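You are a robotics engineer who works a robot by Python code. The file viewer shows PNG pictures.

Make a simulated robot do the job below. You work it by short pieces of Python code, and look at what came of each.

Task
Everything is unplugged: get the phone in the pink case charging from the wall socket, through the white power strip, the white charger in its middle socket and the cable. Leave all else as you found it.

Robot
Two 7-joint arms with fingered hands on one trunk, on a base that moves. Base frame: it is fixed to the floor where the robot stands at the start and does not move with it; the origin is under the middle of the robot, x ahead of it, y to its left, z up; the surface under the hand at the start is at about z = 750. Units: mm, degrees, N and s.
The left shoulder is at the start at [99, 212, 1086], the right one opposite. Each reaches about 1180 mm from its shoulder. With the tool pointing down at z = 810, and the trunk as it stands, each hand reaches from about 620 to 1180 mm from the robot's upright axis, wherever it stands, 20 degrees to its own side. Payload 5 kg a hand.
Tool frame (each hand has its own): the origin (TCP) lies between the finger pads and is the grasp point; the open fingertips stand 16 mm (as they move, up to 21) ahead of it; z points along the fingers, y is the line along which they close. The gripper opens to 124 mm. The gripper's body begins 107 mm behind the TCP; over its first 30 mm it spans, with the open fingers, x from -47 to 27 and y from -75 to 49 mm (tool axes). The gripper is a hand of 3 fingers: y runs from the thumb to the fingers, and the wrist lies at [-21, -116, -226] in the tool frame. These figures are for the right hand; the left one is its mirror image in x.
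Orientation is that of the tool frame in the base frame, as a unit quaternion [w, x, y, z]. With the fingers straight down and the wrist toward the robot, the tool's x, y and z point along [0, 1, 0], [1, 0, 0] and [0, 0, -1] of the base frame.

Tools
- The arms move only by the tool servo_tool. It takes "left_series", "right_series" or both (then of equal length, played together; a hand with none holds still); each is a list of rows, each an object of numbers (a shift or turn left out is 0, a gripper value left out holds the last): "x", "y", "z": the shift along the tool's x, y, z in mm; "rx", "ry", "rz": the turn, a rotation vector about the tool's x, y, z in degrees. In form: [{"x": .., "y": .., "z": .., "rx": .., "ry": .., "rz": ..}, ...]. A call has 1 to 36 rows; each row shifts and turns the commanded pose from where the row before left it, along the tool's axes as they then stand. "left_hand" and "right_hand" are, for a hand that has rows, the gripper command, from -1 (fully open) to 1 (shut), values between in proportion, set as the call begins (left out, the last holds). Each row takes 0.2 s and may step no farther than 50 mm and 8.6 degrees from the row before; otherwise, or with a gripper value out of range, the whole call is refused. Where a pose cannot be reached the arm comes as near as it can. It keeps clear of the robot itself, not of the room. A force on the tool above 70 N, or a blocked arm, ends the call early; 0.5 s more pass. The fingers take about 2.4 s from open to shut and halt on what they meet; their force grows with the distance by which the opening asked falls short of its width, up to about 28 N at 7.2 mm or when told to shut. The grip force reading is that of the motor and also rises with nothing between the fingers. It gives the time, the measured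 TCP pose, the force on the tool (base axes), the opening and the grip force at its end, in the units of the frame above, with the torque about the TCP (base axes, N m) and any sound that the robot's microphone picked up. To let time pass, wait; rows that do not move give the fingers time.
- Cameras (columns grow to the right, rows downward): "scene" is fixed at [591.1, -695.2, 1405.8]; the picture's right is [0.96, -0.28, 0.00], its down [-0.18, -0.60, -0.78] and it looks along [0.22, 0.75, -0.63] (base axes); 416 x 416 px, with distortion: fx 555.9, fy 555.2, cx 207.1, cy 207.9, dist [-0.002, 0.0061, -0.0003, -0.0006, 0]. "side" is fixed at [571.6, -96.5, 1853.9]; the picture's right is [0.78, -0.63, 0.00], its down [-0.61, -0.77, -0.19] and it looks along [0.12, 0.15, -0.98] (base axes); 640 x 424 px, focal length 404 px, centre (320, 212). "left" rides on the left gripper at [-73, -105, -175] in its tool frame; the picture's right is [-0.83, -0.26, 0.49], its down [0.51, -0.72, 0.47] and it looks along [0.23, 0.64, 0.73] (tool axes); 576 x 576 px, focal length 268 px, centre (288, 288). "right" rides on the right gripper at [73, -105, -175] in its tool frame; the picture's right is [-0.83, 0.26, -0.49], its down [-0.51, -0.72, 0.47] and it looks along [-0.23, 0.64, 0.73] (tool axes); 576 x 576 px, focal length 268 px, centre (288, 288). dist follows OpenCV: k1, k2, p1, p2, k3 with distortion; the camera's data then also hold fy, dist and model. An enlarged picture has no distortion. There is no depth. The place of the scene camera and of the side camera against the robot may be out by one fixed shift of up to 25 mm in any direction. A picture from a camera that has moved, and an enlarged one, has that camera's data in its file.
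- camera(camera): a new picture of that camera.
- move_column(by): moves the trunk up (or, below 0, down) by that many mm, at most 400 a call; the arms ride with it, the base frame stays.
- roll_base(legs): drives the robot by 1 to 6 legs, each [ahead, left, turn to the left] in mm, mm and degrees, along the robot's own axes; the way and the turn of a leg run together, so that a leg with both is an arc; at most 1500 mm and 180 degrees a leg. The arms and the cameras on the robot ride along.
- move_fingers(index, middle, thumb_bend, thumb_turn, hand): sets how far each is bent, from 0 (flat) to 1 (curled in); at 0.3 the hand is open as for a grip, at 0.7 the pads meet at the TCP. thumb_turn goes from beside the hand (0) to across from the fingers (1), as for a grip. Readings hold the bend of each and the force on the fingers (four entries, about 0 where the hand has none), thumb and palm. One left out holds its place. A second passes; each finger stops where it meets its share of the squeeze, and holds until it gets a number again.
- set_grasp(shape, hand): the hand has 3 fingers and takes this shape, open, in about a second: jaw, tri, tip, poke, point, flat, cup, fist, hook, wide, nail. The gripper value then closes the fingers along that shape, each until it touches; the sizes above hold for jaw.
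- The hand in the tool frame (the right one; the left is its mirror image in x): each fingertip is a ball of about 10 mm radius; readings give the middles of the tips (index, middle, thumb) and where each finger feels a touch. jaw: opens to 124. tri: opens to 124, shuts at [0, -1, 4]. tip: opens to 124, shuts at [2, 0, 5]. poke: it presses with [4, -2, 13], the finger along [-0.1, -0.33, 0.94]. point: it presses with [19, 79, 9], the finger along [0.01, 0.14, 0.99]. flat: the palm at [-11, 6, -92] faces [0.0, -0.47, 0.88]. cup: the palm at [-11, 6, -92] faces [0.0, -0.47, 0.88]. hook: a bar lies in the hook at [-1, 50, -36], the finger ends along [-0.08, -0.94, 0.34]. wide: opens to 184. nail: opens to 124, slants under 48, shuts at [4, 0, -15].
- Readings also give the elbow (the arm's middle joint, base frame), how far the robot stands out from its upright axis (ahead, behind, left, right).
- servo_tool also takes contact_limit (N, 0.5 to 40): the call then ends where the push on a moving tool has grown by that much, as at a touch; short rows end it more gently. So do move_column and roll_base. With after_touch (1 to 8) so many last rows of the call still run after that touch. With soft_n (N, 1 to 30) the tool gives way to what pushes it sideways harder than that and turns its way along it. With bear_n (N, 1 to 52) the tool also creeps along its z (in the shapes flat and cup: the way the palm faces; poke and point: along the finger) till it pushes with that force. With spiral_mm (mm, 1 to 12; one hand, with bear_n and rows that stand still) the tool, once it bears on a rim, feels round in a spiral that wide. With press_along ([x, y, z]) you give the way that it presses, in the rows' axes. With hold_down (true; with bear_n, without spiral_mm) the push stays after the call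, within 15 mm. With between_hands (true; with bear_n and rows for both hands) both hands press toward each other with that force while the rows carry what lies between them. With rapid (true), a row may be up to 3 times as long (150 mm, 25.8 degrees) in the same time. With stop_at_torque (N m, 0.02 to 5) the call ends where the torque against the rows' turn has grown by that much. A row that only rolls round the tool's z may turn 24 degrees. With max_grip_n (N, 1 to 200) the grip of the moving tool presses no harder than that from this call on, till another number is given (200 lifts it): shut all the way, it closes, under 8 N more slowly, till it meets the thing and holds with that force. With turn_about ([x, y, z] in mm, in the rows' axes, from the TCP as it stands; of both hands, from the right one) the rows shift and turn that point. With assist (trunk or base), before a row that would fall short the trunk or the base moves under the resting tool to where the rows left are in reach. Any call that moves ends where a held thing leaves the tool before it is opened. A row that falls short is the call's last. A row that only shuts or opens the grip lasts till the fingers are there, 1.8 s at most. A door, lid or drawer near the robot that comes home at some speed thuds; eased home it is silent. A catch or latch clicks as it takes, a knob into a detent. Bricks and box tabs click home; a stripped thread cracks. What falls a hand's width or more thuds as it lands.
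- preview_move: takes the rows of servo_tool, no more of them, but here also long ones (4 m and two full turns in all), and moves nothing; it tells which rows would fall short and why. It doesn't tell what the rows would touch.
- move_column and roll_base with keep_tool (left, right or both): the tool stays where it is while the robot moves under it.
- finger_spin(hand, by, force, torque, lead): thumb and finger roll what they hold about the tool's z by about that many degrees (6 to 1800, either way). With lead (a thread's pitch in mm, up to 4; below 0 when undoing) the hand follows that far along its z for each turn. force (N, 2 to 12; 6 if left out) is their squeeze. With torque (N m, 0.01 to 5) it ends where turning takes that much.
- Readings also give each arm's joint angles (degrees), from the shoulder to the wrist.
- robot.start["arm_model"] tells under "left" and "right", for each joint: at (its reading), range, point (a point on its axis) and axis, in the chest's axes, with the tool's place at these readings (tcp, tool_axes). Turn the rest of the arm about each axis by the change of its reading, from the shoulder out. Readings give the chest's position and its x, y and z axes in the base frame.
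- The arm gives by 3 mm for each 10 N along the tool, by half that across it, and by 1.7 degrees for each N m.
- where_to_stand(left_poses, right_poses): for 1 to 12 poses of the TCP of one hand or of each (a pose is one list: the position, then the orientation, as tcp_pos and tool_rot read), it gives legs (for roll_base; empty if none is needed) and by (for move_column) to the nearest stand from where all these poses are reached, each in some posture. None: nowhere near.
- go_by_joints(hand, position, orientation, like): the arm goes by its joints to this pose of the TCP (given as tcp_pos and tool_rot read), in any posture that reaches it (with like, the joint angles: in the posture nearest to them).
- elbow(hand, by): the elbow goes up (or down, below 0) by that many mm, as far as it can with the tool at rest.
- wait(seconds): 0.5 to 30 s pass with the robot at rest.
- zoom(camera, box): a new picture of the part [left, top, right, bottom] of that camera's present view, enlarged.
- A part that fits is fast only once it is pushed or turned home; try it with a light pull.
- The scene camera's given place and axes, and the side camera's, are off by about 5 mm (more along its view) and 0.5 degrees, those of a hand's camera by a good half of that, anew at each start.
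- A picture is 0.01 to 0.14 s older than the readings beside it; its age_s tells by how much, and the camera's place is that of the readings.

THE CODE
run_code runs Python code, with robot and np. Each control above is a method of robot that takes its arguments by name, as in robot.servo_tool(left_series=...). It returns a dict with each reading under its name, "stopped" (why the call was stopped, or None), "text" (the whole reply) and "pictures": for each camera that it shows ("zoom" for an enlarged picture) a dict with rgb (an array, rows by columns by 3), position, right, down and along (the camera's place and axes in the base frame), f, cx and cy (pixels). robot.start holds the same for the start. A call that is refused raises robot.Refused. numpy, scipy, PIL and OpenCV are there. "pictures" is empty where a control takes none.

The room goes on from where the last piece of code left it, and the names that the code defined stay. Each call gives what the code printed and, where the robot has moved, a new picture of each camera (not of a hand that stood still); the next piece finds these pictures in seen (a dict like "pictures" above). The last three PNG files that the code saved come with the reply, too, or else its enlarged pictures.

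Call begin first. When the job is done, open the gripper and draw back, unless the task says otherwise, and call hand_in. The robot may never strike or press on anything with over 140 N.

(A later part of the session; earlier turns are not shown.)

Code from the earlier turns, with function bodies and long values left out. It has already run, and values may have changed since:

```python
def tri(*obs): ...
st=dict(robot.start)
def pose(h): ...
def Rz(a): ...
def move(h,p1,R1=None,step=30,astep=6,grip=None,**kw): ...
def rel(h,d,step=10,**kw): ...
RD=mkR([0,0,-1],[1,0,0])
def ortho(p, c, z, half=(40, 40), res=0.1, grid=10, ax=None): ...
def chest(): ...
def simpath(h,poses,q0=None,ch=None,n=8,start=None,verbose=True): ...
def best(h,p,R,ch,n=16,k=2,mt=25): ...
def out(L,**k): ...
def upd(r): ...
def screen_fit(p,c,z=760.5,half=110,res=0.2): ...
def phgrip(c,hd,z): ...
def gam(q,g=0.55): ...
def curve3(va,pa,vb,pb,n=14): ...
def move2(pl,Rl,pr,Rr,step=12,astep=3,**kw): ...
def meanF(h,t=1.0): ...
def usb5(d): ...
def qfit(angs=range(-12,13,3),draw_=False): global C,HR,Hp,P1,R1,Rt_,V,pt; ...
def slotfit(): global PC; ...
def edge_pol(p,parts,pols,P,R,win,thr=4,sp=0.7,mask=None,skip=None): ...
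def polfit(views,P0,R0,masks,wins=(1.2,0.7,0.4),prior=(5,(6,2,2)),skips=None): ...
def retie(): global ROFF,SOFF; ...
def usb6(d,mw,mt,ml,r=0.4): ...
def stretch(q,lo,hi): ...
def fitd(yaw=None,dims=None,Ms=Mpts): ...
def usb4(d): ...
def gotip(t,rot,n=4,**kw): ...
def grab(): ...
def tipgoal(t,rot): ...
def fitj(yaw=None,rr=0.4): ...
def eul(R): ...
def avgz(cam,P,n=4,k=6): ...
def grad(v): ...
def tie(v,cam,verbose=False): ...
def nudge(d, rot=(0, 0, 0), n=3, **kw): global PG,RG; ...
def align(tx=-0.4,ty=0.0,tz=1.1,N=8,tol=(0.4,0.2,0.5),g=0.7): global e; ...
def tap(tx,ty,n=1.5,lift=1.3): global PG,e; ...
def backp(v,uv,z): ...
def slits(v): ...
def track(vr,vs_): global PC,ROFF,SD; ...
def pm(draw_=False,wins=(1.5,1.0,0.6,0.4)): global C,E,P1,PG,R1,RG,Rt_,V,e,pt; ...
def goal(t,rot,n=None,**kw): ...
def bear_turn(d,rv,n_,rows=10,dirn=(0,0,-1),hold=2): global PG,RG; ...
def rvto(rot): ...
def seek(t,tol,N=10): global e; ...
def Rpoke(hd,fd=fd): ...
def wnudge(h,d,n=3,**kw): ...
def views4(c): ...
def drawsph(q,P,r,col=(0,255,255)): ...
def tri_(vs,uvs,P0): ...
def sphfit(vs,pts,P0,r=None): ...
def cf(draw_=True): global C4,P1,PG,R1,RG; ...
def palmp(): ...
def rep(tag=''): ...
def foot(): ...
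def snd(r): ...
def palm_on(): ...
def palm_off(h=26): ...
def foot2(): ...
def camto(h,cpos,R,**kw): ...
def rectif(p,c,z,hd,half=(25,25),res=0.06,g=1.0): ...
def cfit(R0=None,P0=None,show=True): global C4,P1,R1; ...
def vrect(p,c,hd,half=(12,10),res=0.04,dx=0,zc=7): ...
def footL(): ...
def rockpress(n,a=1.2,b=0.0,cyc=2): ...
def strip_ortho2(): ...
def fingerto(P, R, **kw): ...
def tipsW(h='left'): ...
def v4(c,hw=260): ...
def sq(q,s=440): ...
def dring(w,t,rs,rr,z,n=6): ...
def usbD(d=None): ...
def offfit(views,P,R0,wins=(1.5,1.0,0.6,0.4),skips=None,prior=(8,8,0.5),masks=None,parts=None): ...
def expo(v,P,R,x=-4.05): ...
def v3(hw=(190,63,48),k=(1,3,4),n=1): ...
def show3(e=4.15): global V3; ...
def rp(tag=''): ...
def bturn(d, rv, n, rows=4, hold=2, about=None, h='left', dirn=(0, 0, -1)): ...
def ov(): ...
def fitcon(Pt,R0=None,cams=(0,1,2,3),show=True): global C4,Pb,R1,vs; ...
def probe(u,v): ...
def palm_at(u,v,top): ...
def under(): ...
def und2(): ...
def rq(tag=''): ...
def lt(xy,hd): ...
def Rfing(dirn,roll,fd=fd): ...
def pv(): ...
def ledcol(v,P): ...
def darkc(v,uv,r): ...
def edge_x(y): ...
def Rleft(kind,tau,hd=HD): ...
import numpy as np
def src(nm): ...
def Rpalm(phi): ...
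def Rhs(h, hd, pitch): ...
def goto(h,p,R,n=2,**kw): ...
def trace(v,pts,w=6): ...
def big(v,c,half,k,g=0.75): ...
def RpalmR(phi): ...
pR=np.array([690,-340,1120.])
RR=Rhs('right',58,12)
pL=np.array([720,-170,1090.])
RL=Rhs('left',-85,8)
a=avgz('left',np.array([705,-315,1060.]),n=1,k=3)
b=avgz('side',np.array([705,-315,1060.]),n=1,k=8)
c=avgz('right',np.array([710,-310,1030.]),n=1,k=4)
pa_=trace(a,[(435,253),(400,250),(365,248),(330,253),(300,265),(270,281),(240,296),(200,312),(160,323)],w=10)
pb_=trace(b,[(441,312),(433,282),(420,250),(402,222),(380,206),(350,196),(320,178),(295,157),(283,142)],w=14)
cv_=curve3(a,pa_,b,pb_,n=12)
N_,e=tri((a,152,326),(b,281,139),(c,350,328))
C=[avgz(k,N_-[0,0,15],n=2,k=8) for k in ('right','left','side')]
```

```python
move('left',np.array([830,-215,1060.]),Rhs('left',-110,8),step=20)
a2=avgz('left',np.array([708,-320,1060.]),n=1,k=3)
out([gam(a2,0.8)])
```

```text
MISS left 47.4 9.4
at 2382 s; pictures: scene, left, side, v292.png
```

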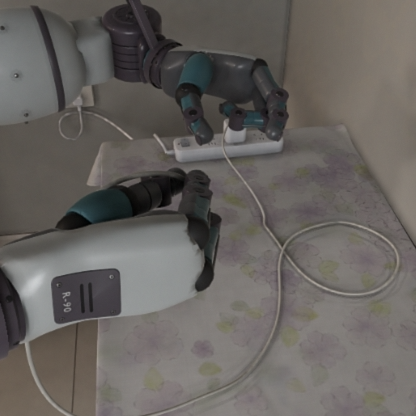

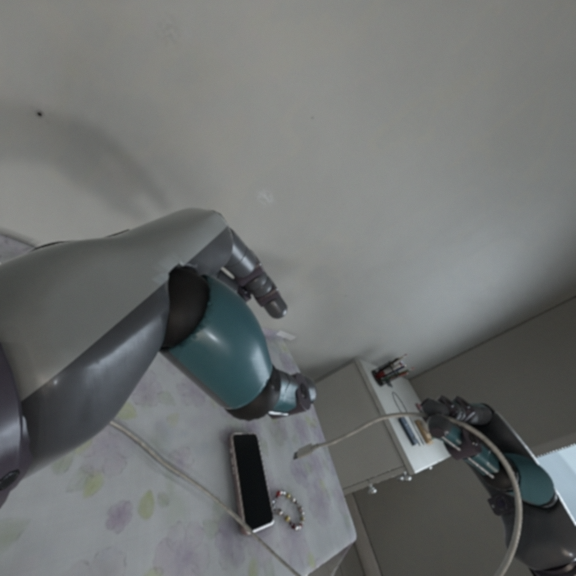

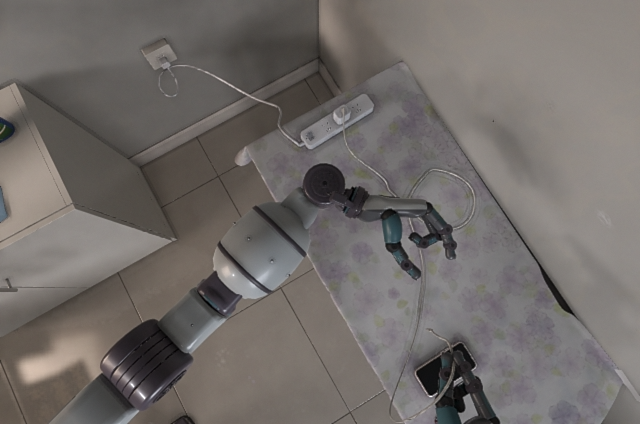

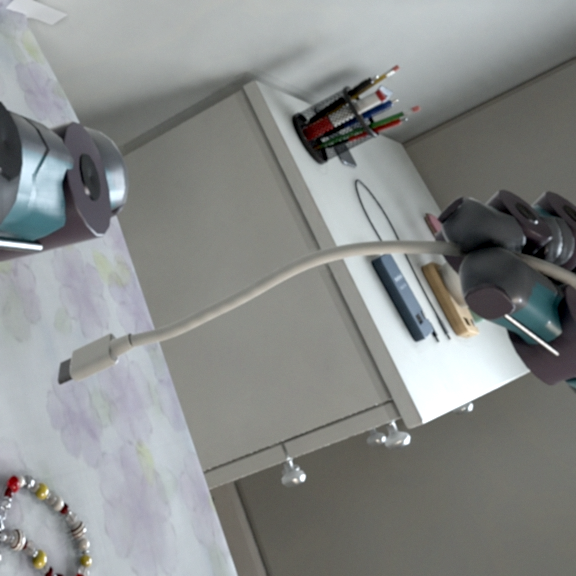

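```python
p2=[(440,248),(405,246),(370,248),(335,254),(300,266),(265,285),(230,303),(195,321),(160,335),(135,341)]
print(np.round(curve3(a2,p2,b,pb_,n=12),1));print(np.round(curve3(a2,p2,a,pa_,n=12),1));print(pose('left'),st['left_joint angles'])
```

```text
[[ 702.4 -301.1 1115.4    0.    94. ]
 [ 705.7 -306.3 1106.9    0.1   84. ]
 [ 708.6 -311.3 1097.4    0.    76. ]
 [ 711.  -315.7 1087.2    0.    71. ]
 [ 712.7 -318.6 1076.4    0.    71. ]
 [ 713.2 -319.2 1065.8    0.    78. ]
 [ 712.5 -318.5 1055.2    0.    89. ]
 [ 712.  -317.3 1044.7    0.1  101. ]
 [ 711.7 -314.4 1034.7    0.1  116. ]
 [ 711.4 -310.8 1025.     0.   132. ]
 [ 711.8 -307.  1015.4    0.   148. ]
 [ 713.6 -309.8 1002.     0.2  149. ]]
[[ 701.3 -329.  1109.9    0.1    6. ]
 [ 705.3 -323.6 1103.     0.1   21. ]
 [ 708.3 -327.3 1093.2    0.3   33. ]
 [ 710.9 -327.6 1083.8    0.1   45. ]
 [ 712.6 -323.3 1074.8    0.3   59. ]
 [ 713.1 -321.7 1064.7    0.3   72. ]
 [ 712.5 -320.4 1054.4    0.1   85. ]
 [ 712.1 -319.8 1043.7    0.1   98. ]
 [ 711.7 -318.6 1033.     0.4  111. ]
 [ 711.3 -316.1 1022.2    0.2  125. ]
 [ 711.8 -313.8 1011.7    0.1  138. ]
 [ 713.6 -312.7 1001.1    1.5  149. ]]
(array([ 788. , -196.3, 1071.5]), array([[ 0.02,  0.98, -0.18],
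       [ 0.14, -0.18, -0.97],
       [-0.99, -0.  , -0.14]])) [114.9, 8.2, 0.6, 9.8, 83.3, -71.6, -1.1]
at 2382 s; pictures: none, as the robot has not moved
```

```python
G3=np.array([711,-323,1083.]);RL=Rhs('left',-80,3)
move('left',G3-RL@[0,0,70],RL,step=15,grip=0.4)
goto('left',G3-RL@[-1,-1,1],RL,step=10,contact_limit=4);print(pose('left')[0],st['left_width'],st['left_fingertips'])
a=avgz('left',G3,n=1,k=4);b=avgz('side',G3,n=1,k=8);c=avgz('right',G3,n=1,k=4)
out([gam(a,0.8),gam(b,0.8),gam(c,0.8)],ncol=3)
```

```text
[ 712.  -321.5 1081. ] 36.6 [[-0.5, 28.5, 4.6], [13.0, -3.9, -57.3], [0.2, -29.9, 4.1]]
at 2389 s; pictures: scene, left, side, v293.png
```

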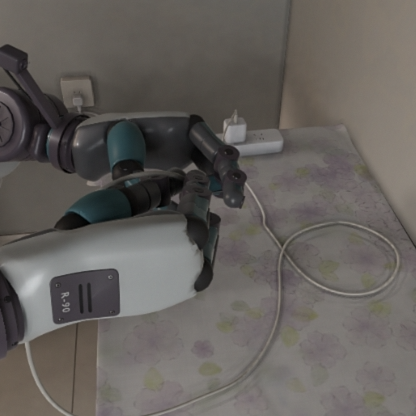

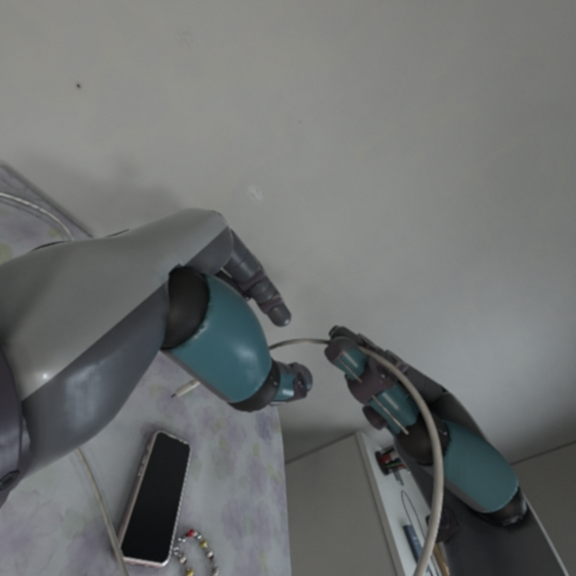

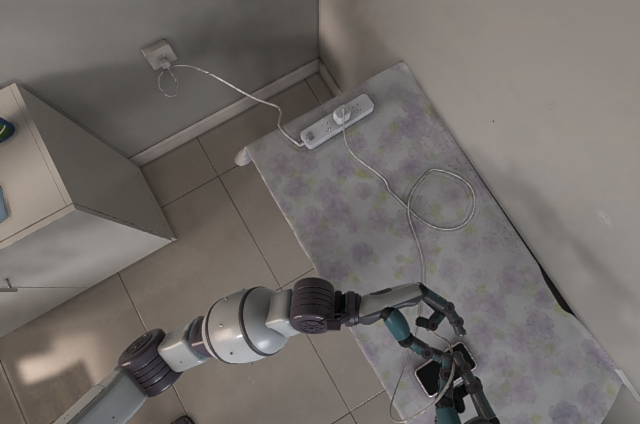

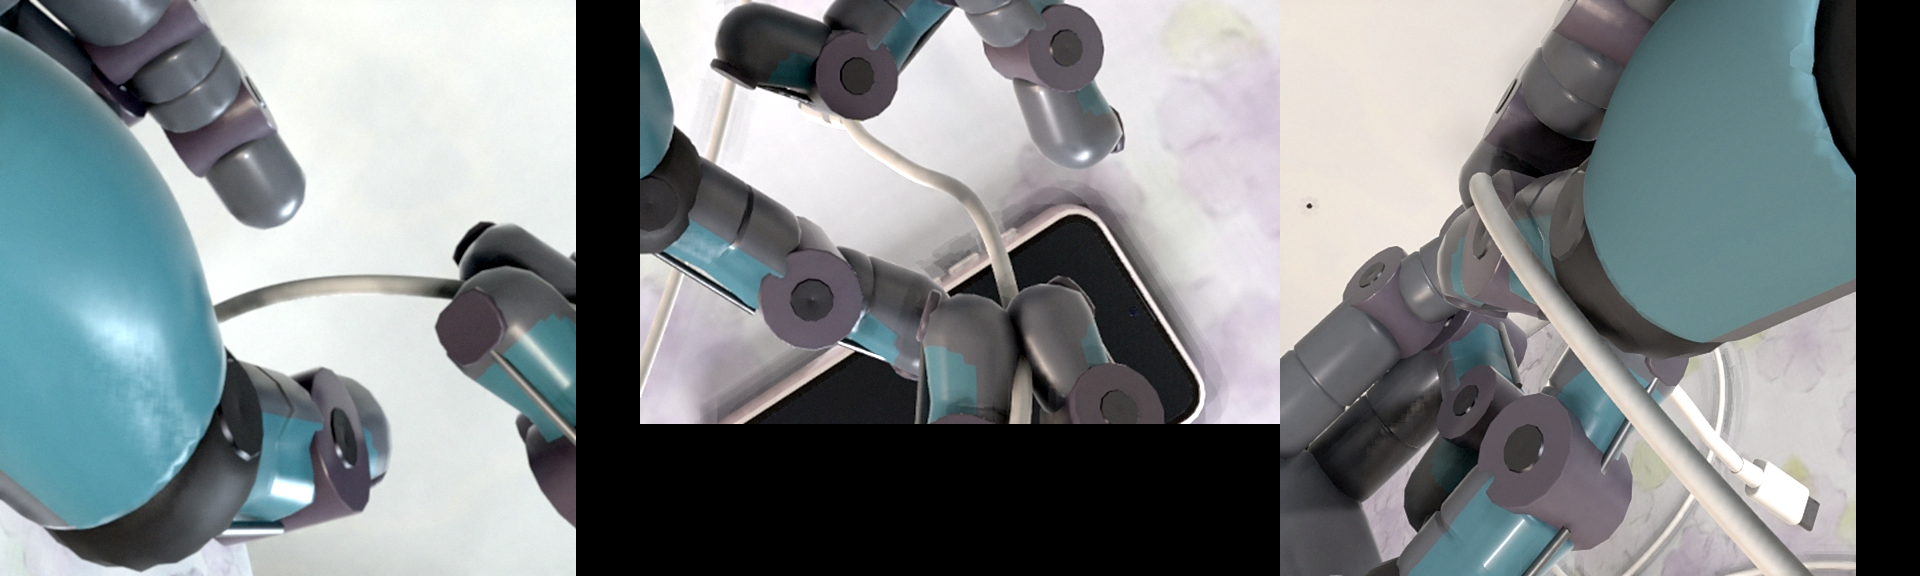

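```python
r=upd(robot.servo_tool(left_series=[{}]*6,left_hand=1.0,max_grip_n=12))
print(st['left_width'],st['left_gripper_force'],st['left_fingertips'],st.get('left_touch'),st['left_ft_force'])
a=avgz('left',G3,n=1,k=4);b=avgz('side',G3,n=1,k=8);c=avgz('right',G3,n=1,k=4)
out([gam(a,0.8),gam(b,0.8),gam(c,0.8)],ncol=3)
```

```text
0.0 12.4 [[-3.5, 7.5, 6.3], [13.3, -4.6, -68.3], [-0.2, -7.0, 4.5]] [[-3.6, -1.0, 10.3], None, None] [0.2, 0.0, 0.7]
at 2392 s; pictures: scene, left, side, v294.png
```

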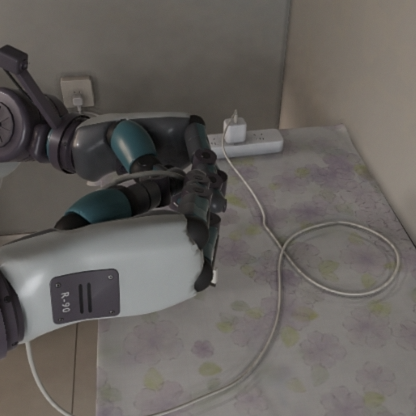

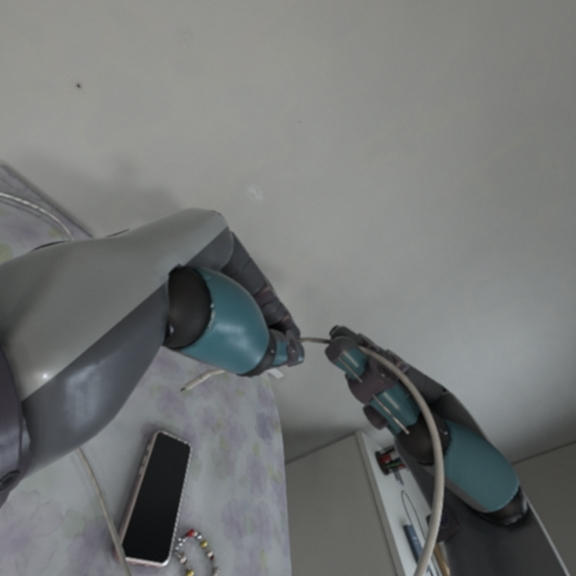

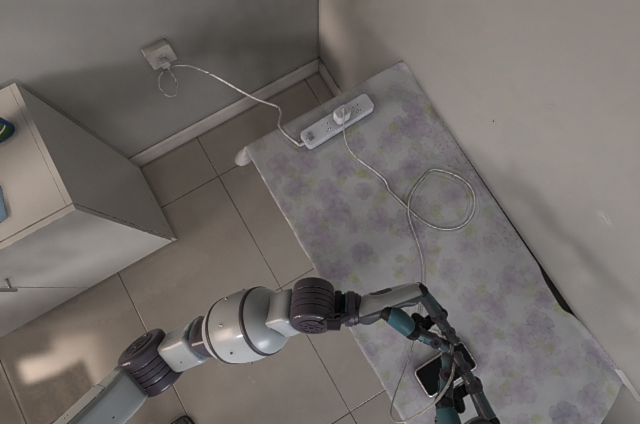

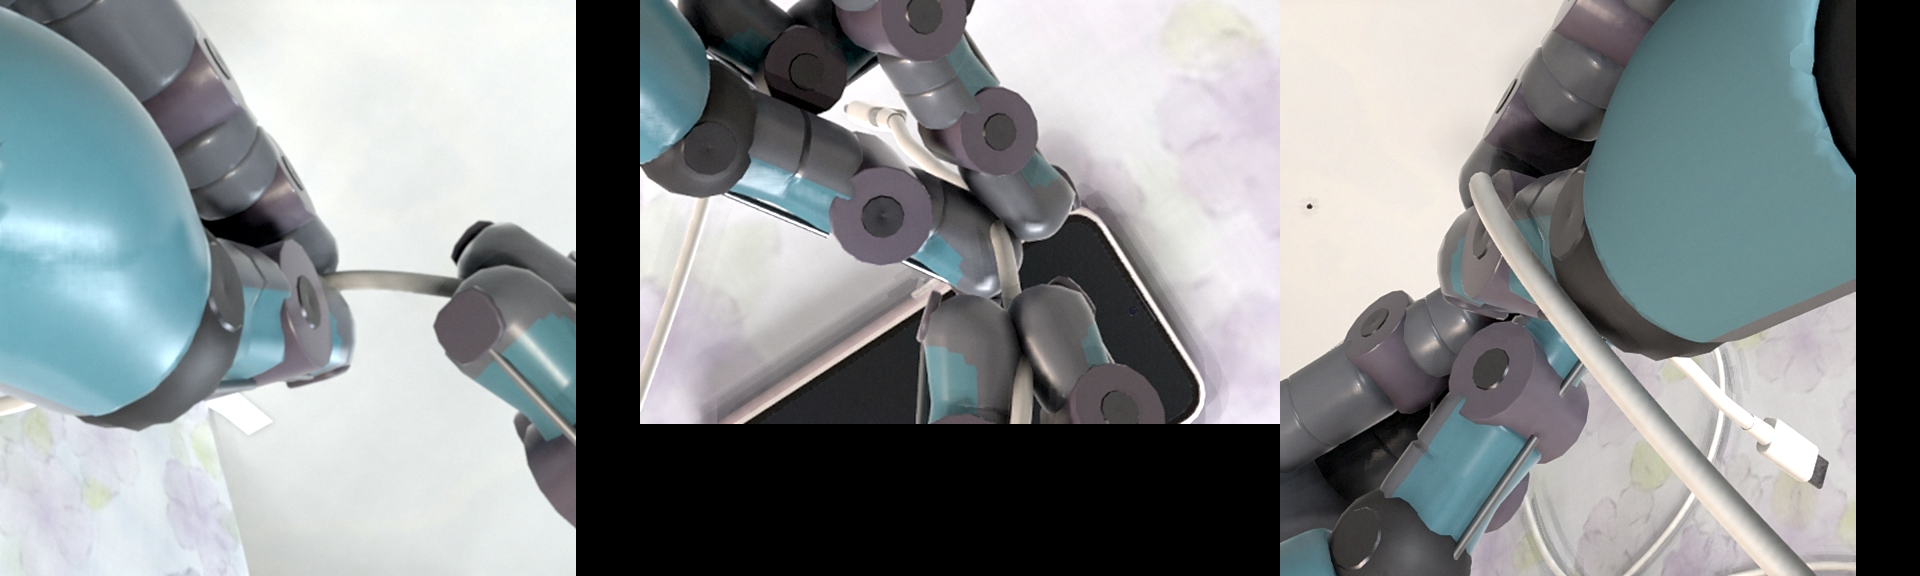

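```python
print(r.get('left_touch'),r.get('right_touch'),r.get('left_finger forces'))
F0=meanF('left',1.0);print(F0)
d=np.array([0.45,0.45,-0.77])
for i in range(3):
    rel('left',d*2.0);F=meanF('left',0.7);print(np.round(F-F0,2),np.round(st['right_mean force'],2),st['left_fingertips'])
    if np.linalg.norm(F-F0)>1.5: break
rel('left',-d*2.0*(i+1))
```

```text
None None [0.0, 0.0, 0.1, 0.0, 0.0, 0.0]
[-0.23  0.21 -0.08]
[-1.15 -0.92  2.25] [ 1.4   0.44 -1.88] [[-4.6, 8.4, 6.5], [12.6, -2.9, -70.8], [-0.2, -7.0, 4.5]]
at 2394 s; pictures: scene, side
```

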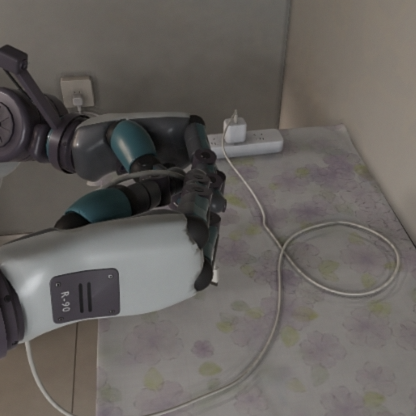

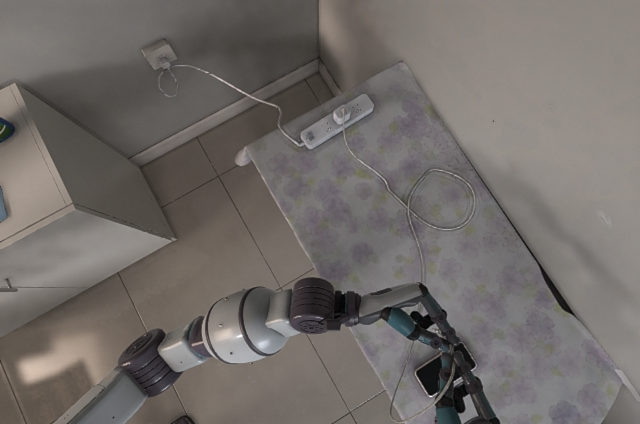

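```python
r=upd(robot.servo_tool(right_series=[{}]*5,right_hand=0.5))
p_,R_=pose('right');move('right',p_-R_@[0,0,60]+[15,-10,-15],R_,step=8)
pl_,Rl_=pose('left')
move2(pl_+[30,170,0],Rl_,p_-R_@[0,0,130]+[30,-60,-15],R_)
print(st['left_width'],st['left_gripper_force'],st['right_joint angles'])
```

```text
err [-1.9 -0.8 -1.9] [ 0.8 -1.3  1.7] {'cab': 363, 'items': 363, 'table': 233, 'wallL': 725} {'cab': 1035, 'items': 991, 'table': 271, 'wallL': 1380}
0.0 13.0 [77.4, 28.1, -10.6, 99.5, 42.0, -55.6, 82.3]
at 2402 s; pictures: scene, right, left, side
```

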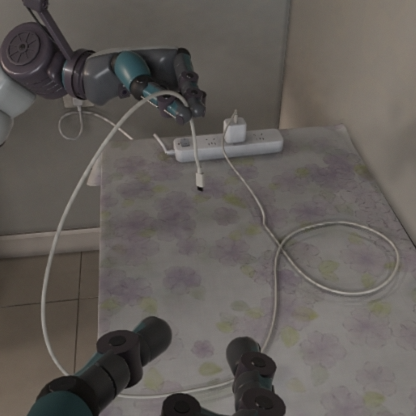

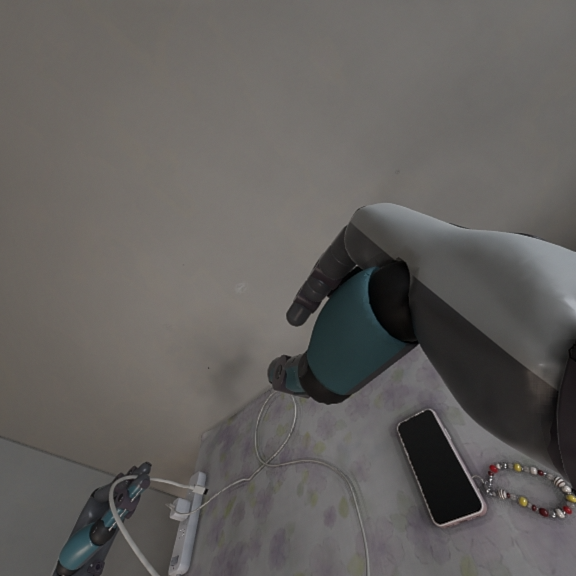

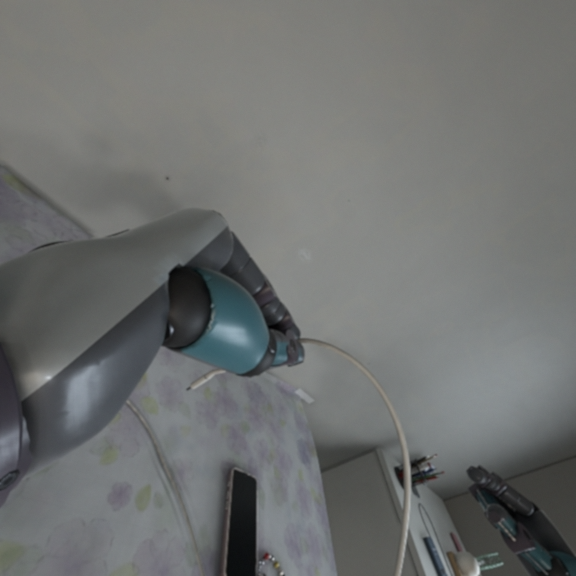

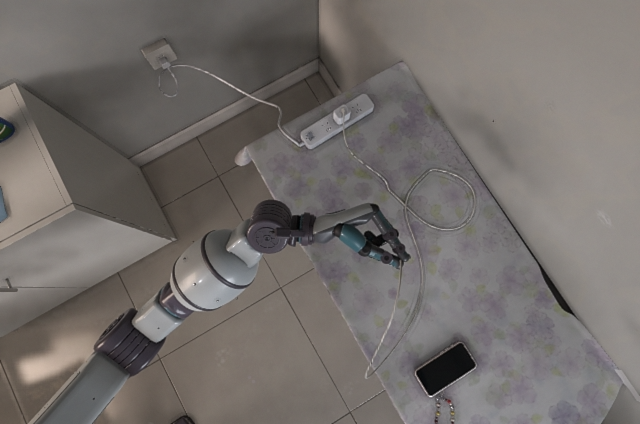

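```python
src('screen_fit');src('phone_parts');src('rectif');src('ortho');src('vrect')
pl_,Rl_=pose('left');move('left',np.array([760,-20,1090.]),Rhs('left',-70,3),step=12)
r=upd(robot.set_grasp(shape='tri',hand='right'))
pg,Rg_=phgrip((716.3,-460.5),-8.7,768);print(pg,Rg_)
q=simpath('right',[(np.array([680,-500,950.]),Rz(-50)@RD),(pg+[0,0,100],Rg_),(pg,Rg_),(pg+[-107,19,0],Rg_)])
```

```text
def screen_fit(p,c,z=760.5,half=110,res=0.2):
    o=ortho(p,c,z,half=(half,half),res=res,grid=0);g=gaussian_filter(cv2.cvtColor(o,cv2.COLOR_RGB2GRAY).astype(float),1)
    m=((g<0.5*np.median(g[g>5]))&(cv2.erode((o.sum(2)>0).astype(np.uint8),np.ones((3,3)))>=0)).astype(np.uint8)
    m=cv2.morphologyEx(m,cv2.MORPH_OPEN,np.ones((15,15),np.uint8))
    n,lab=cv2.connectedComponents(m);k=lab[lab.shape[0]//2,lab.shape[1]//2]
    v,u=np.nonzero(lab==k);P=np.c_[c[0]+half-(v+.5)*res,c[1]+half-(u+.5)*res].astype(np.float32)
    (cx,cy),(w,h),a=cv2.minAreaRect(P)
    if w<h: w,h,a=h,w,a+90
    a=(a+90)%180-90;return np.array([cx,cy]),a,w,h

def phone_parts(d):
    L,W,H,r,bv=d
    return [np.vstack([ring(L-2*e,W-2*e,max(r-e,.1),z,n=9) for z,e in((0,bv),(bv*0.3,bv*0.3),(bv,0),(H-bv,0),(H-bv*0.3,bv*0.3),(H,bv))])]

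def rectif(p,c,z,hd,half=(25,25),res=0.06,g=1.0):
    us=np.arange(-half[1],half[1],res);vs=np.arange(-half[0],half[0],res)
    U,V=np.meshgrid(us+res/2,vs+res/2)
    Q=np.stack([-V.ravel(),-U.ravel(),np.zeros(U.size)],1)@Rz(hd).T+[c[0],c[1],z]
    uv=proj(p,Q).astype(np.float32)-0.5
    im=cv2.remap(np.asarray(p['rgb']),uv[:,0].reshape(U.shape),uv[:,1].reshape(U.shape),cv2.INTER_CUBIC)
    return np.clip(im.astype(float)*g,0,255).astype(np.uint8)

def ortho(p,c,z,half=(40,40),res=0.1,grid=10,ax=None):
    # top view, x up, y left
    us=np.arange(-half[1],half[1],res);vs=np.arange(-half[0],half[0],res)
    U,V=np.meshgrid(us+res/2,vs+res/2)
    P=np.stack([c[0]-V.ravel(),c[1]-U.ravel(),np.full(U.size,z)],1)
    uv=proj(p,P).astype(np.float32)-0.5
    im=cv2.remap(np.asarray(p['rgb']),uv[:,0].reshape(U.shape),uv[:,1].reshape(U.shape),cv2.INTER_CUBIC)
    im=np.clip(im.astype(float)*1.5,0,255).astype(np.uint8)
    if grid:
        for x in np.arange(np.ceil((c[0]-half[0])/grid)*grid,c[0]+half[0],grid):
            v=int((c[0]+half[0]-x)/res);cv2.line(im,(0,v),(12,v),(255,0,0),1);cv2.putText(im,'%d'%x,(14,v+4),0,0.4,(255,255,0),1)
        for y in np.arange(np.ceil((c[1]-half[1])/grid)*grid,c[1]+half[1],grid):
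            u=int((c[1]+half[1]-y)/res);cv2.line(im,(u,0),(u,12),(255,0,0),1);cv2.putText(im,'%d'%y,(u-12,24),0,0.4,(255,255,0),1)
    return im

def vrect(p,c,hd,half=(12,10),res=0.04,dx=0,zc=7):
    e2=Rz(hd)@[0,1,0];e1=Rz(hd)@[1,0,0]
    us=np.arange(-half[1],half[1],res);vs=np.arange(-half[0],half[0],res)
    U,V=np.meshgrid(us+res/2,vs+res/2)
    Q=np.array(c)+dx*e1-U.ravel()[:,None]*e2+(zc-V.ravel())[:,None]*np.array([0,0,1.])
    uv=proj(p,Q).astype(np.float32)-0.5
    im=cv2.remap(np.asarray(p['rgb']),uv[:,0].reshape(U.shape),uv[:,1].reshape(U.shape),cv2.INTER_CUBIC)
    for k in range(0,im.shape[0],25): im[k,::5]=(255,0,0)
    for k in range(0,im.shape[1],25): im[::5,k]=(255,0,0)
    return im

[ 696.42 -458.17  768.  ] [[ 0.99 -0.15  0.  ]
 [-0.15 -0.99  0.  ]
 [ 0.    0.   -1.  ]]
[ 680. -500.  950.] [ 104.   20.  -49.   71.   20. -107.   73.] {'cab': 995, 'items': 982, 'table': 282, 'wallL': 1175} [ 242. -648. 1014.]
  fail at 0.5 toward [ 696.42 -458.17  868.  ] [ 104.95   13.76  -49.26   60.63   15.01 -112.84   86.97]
at 2408 s; pictures: scene, right, left, side
```

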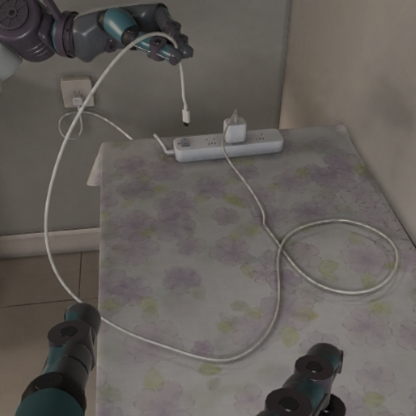

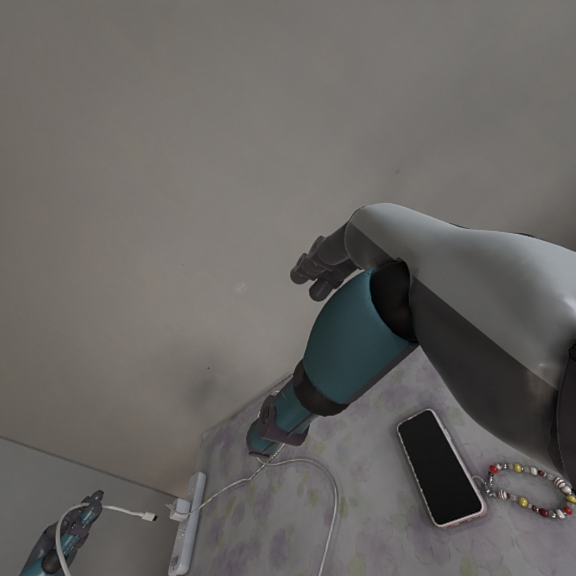

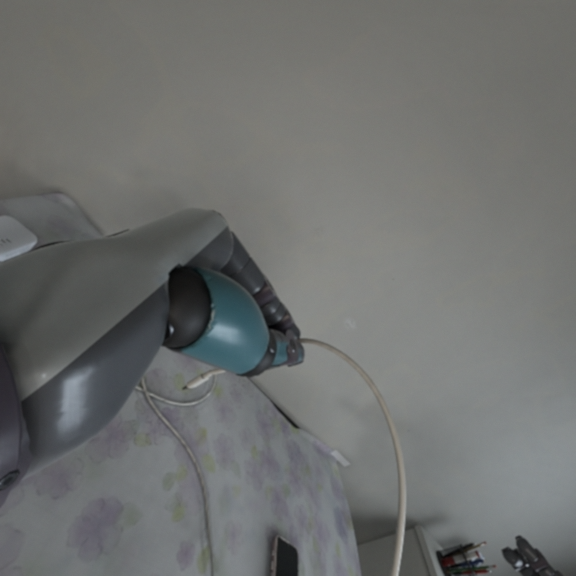

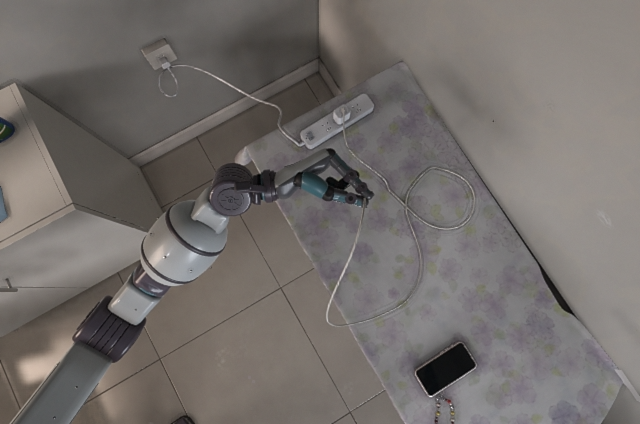

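```python
ch=chest()
for nm,Rq in (('wrist left',Rg_),('wrist right',Rz(180)@Rg_)):
    for p_ in (pg,pg+[-107,19,0],pg+[0,0,100]):
        print(nm,np.round(p_));best('right',p_,Rq,ch,n=10,k=2,mt=5)
print(st['right_joint angles'])
```

```text
wrist left [ 696. -458.  768.]
     m 13 [ 112.   -1.  -77.   21.   41. -102.  118.] 168 [ 271. -465. 1052.]
     m 11 [ 108.   -2.  -55.   21.   19. -104.  114.] 168 [ 267. -457. 1036.]
wrist left [ 589. -439.  768.]
     m 2 [  82.  -20.    8.   64.  -60. -113.   85.] 156 [ 162. -349.  866.]
     m 2 [  82.  -20.    8.   64.  -60. -113.   85.] 156 [ 162. -349.  866.]
wrist left [ 696. -458.  868.]
     m 7 [ 120.    4.  -87.   30.   55. -108.  120.] 268 [ 281. -502. 1112.]
     m 5 [ 118.    3.  -81.   30.   48. -110.  119.] 268 [ 280. -501. 1102.]
wrist right [ 696. -458.  768.]
     m 24 [107.  15. -57.  26.  94. -79. -79.] 167 [ 259. -600. 1030.]
     m 24 [103.  10. -29.  26.  67. -85. -80.] 168 [ 257. -576. 1006.]
wrist right [ 589. -439.  768.]
     m 47 [103.  34. -70.  67. 102. -68. -57.] 170 [ 193. -747. 1005.]
     m 36 [ 92.  29. -48.  67.  85. -79. -57.] 158 [ 182. -714.  937.]
wrist right [ 696. -458.  868.]
     m 31 [112.  18. -59.  33.  96. -83. -71.] 256 [ 260. -626. 1069.]
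     m 30 [111.  17. -53.  33.  91. -85. -71.] 253 [ 260. -622. 1061.]
[77.5, 28.1, -10.6, 99.5, 42.1, -55.6, 82.3]
at 2408 s; pictures: none, as the robot has not moved
```

```python
def phgrip2(c,hd,z,off=15):
    a=Rz(hd)@[1,0,0];R=Rz(hd+90)@RD
    return np.r_[np.array(c)-off*a[:2],z]-R@[0,-0.7,0],R
pg,Rg_=phgrip2((716.3,-460.5),-8.7,768)
q=simpath('right',[(np.array([670,-500,980.]),Rz(20)@RD),(pg+[0,0,90],Rg_),(pg,Rg_),(pg+[-107,19,0],Rg_)])
if q is not None:
    move('right',np.array([670,-500,980.]),Rz(20)@RD,grip=-0.5);move('right',pg+[0,0,90],Rg_)
    print(st['right_joint angles'],st['right_fingertips'],st['right_width'])
    sdv=avgz('side',np.array([716,-480,760.]),n=1,k=4)
    rv=avgz('right',np.array([700,-480,760.]),n=1,k=2)
    print(screen_fit(rv,(716,-460)))
    out([ortho(rv,(700,-490),757,half=(110,110),res=0.35,grid=20),ortho(sdv,(700,-490),757,half=(110,110),res=0.35,grid=20)],ncol=2)
```

```text
[ 670. -500.  980.] [104.  32. -46.  76.  57. -80.  10.] {'cab': 1035, 'items': 990, 'table': 278, 'wallL': 1285} [ 205. -738. 1026.]
[ 702. -458.  858.] [110.  15. -46.  30.  84. -86. -73.] {'cab': 1035, 'items': 990, 'table': 244, 'wallL': 1296} [ 263. -604. 1055.]
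[ 702. -458.  768.] [107.  11. -46.  21.  84. -81. -81.] {'cab': 1017, 'items': 986, 'table': 167, 'wallL': 1341} [ 264. -577. 1033.]
[ 595. -439.  768.] [ 91.  27. -46.  66.  83. -81. -58.] {'cab': 1033, 'items': 990, 'table': 154, 'wallL': 1341} [ 185. -703.  931.]
[109.6, 13.9, -43.1, 29.1, 81.0, -87.0, -73.9] [[12.0, 55.7, 4.6], [-12.5, 56.2, 5.1], [-1.1, -56.9, 4.3]] 93.5
(array([ 735.52, -460.89]), -7.959373474121094, 184.38519287109375, 70.80189514160156)
at 2417 s; pictures: scene, right, side, v295.png
```

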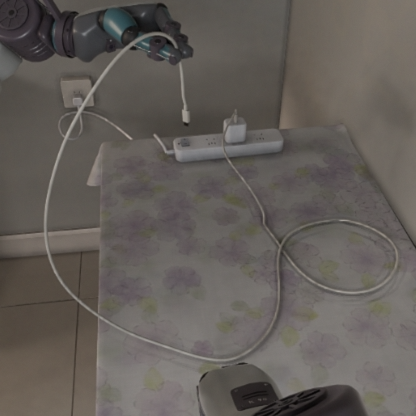

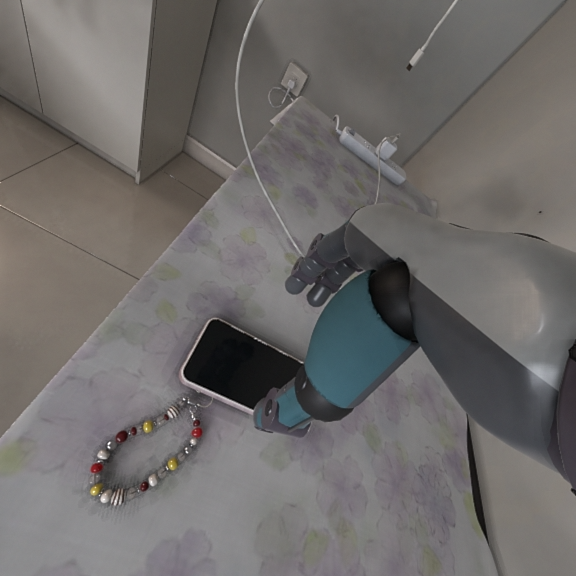

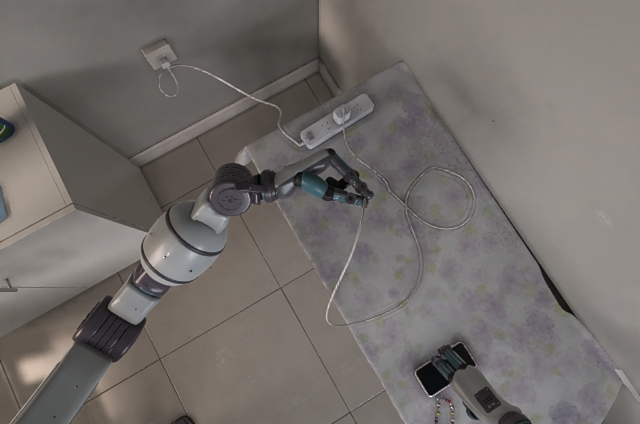

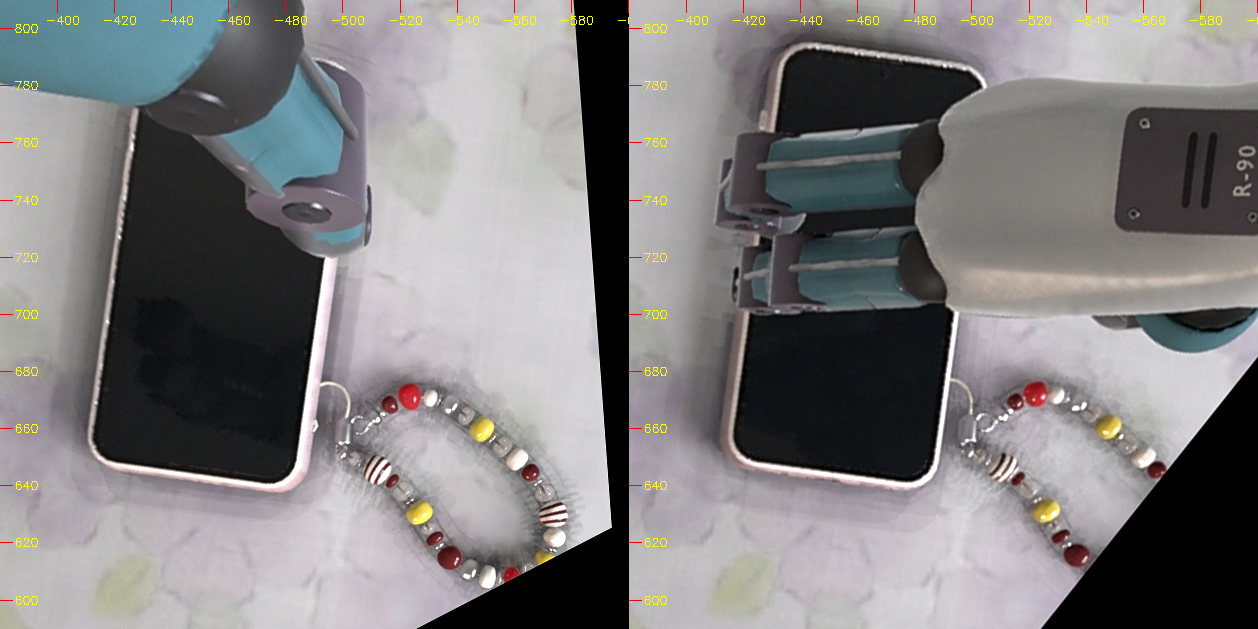

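```python
pg,Rg_=phgrip2((716.3,-460.5),-8.5,767.5,off=18)
goto('right',pg+[0,0,25],Rg_,step=15)
r=move('right',pg,Rg_,step=4,contact_limit=3);print(pose('right')[0],r['stopped'])
r=upd(robot.servo_tool(right_series=[{}]*6,right_hand=0.0,max_grip_n=5))
print(st['right_width'],st['right_gripper_force'],st['right_fingertips'],r.get('right_touch'),st['right_finger forces'],st['right_ft_force'])
```

```text
[ 698.  -458.6  767.4] None
72.7 5.5 [[13.6, 45.2, 4.6], [-12.1, 46.2, 5.1], [-0.1, -47.5, 4.3]] [[12.0, 37.4, 4.7], [-12.7, 37.0, 5.4], [0.1, -37.0, 4.9]] [1.6, 2.9, 0.0, 0.0, 4.3, 0.1] [0.0, 0.5, 0.0]
at 2423 s; pictures: scene, right, side
```

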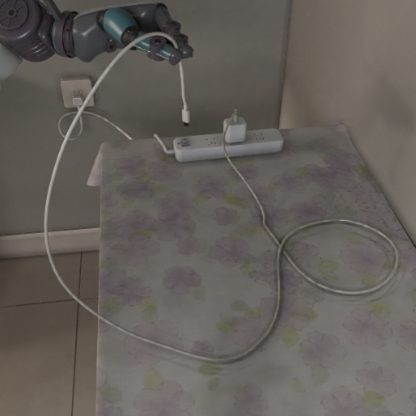

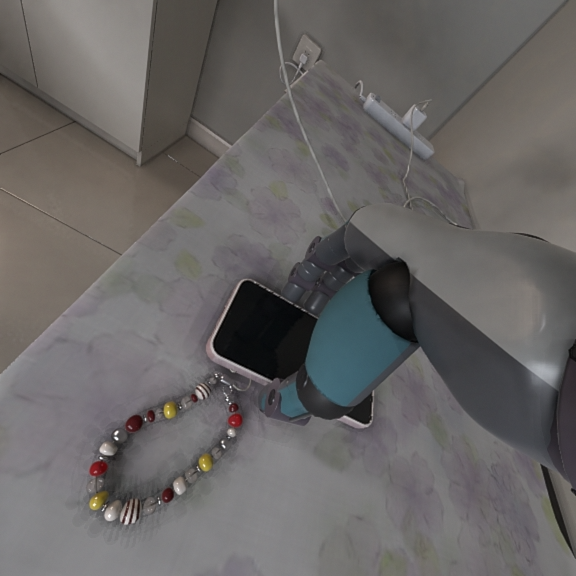

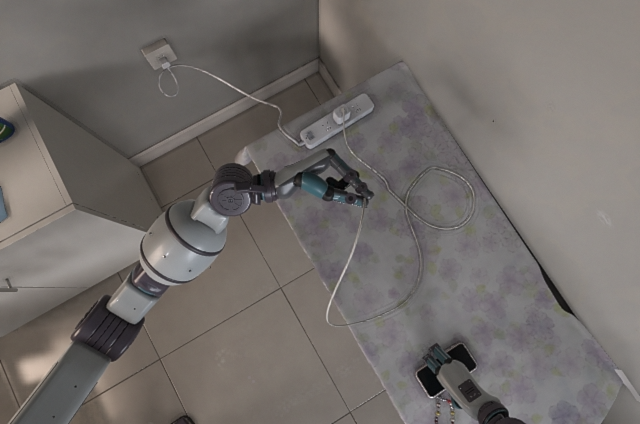

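```python
p0_=pose('right')[0]
move('right',p0_+[-25,48,0],Rg_,step=5,contact_limit=5);print(st['right_ft_force'],st['right_finger forces'])
move('right',p0_+[-65,52,0],Rg_,step=5,contact_limit=5);print(st['right_ft_force'],st['right_finger forces'])
```

```text
[0.2, -0.6, -0.2] [1.7, 2.4, 0.0, 0.1, 3.9, 0.1]
[0.3, -0.9, 0.8] [1.5, 3.0, 0.0, 0.0, 4.5, 0.0]
at 2429 s; pictures: scene, right, side
```

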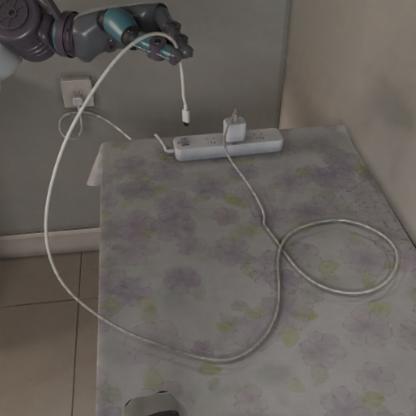

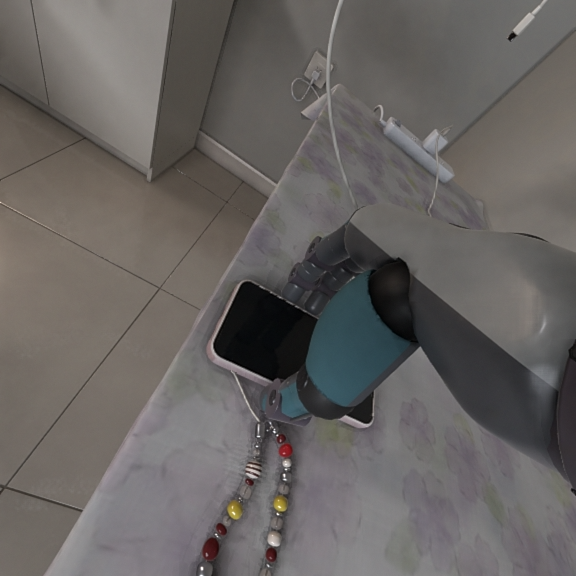

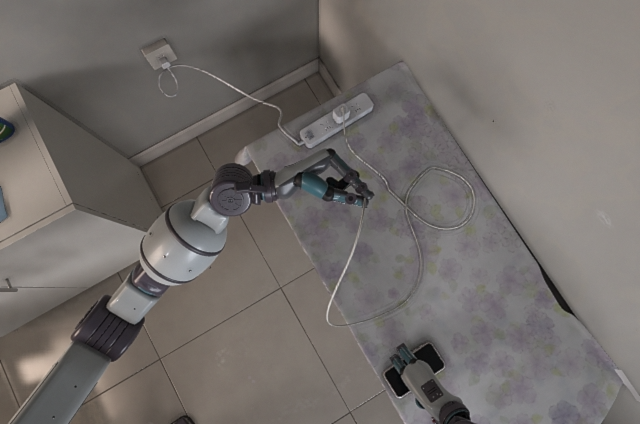

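```python
move('right',p0_+[-101.5,55,0],Rg_,step=5,contact_limit=5);print(st['right_ft_force'],st['right_finger forces'],pose('right')[0])
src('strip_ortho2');strip_ortho2()
```

```text
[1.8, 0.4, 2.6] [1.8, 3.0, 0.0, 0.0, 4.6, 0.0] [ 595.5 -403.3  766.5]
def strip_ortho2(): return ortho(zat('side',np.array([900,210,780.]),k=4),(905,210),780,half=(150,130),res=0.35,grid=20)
at 2431 s; pictures: scene, right, side, 5855_zoom.png
```

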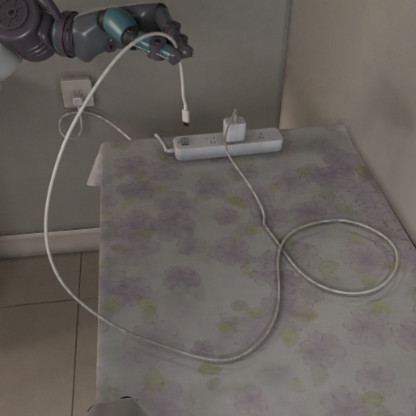

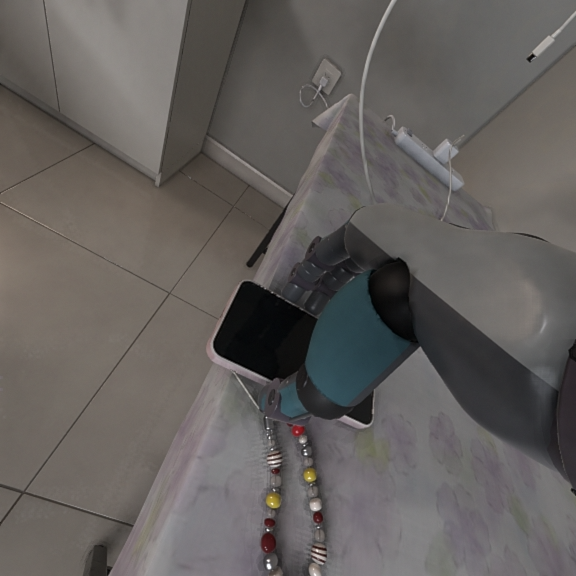

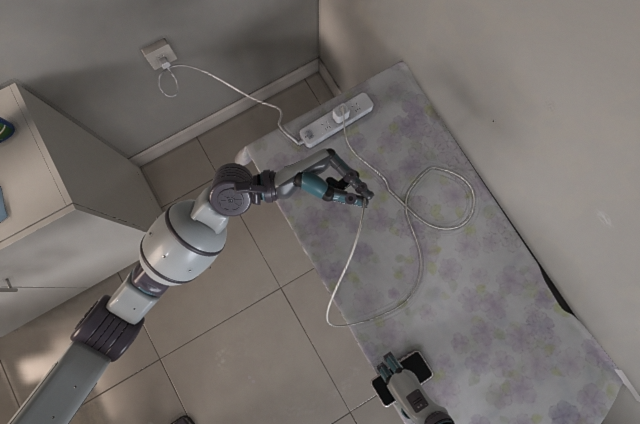

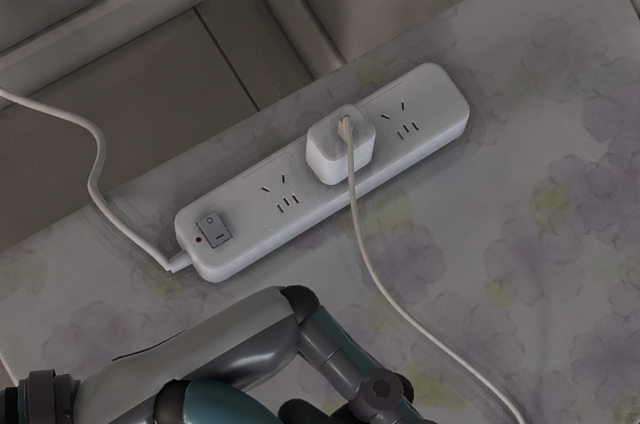

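```python
o1=strip_ortho2()
r=upd(robot.servo_tool(right_series=[{}]*4,right_hand=-0.4))
rel('right',[0,0,40],step=8)
robot.wait(seconds=8)
o2=strip_ortho2();out([o1,o2],ncol=2)
```

```text
at 2442 s; pictures: scene, right, side, v296.png
```

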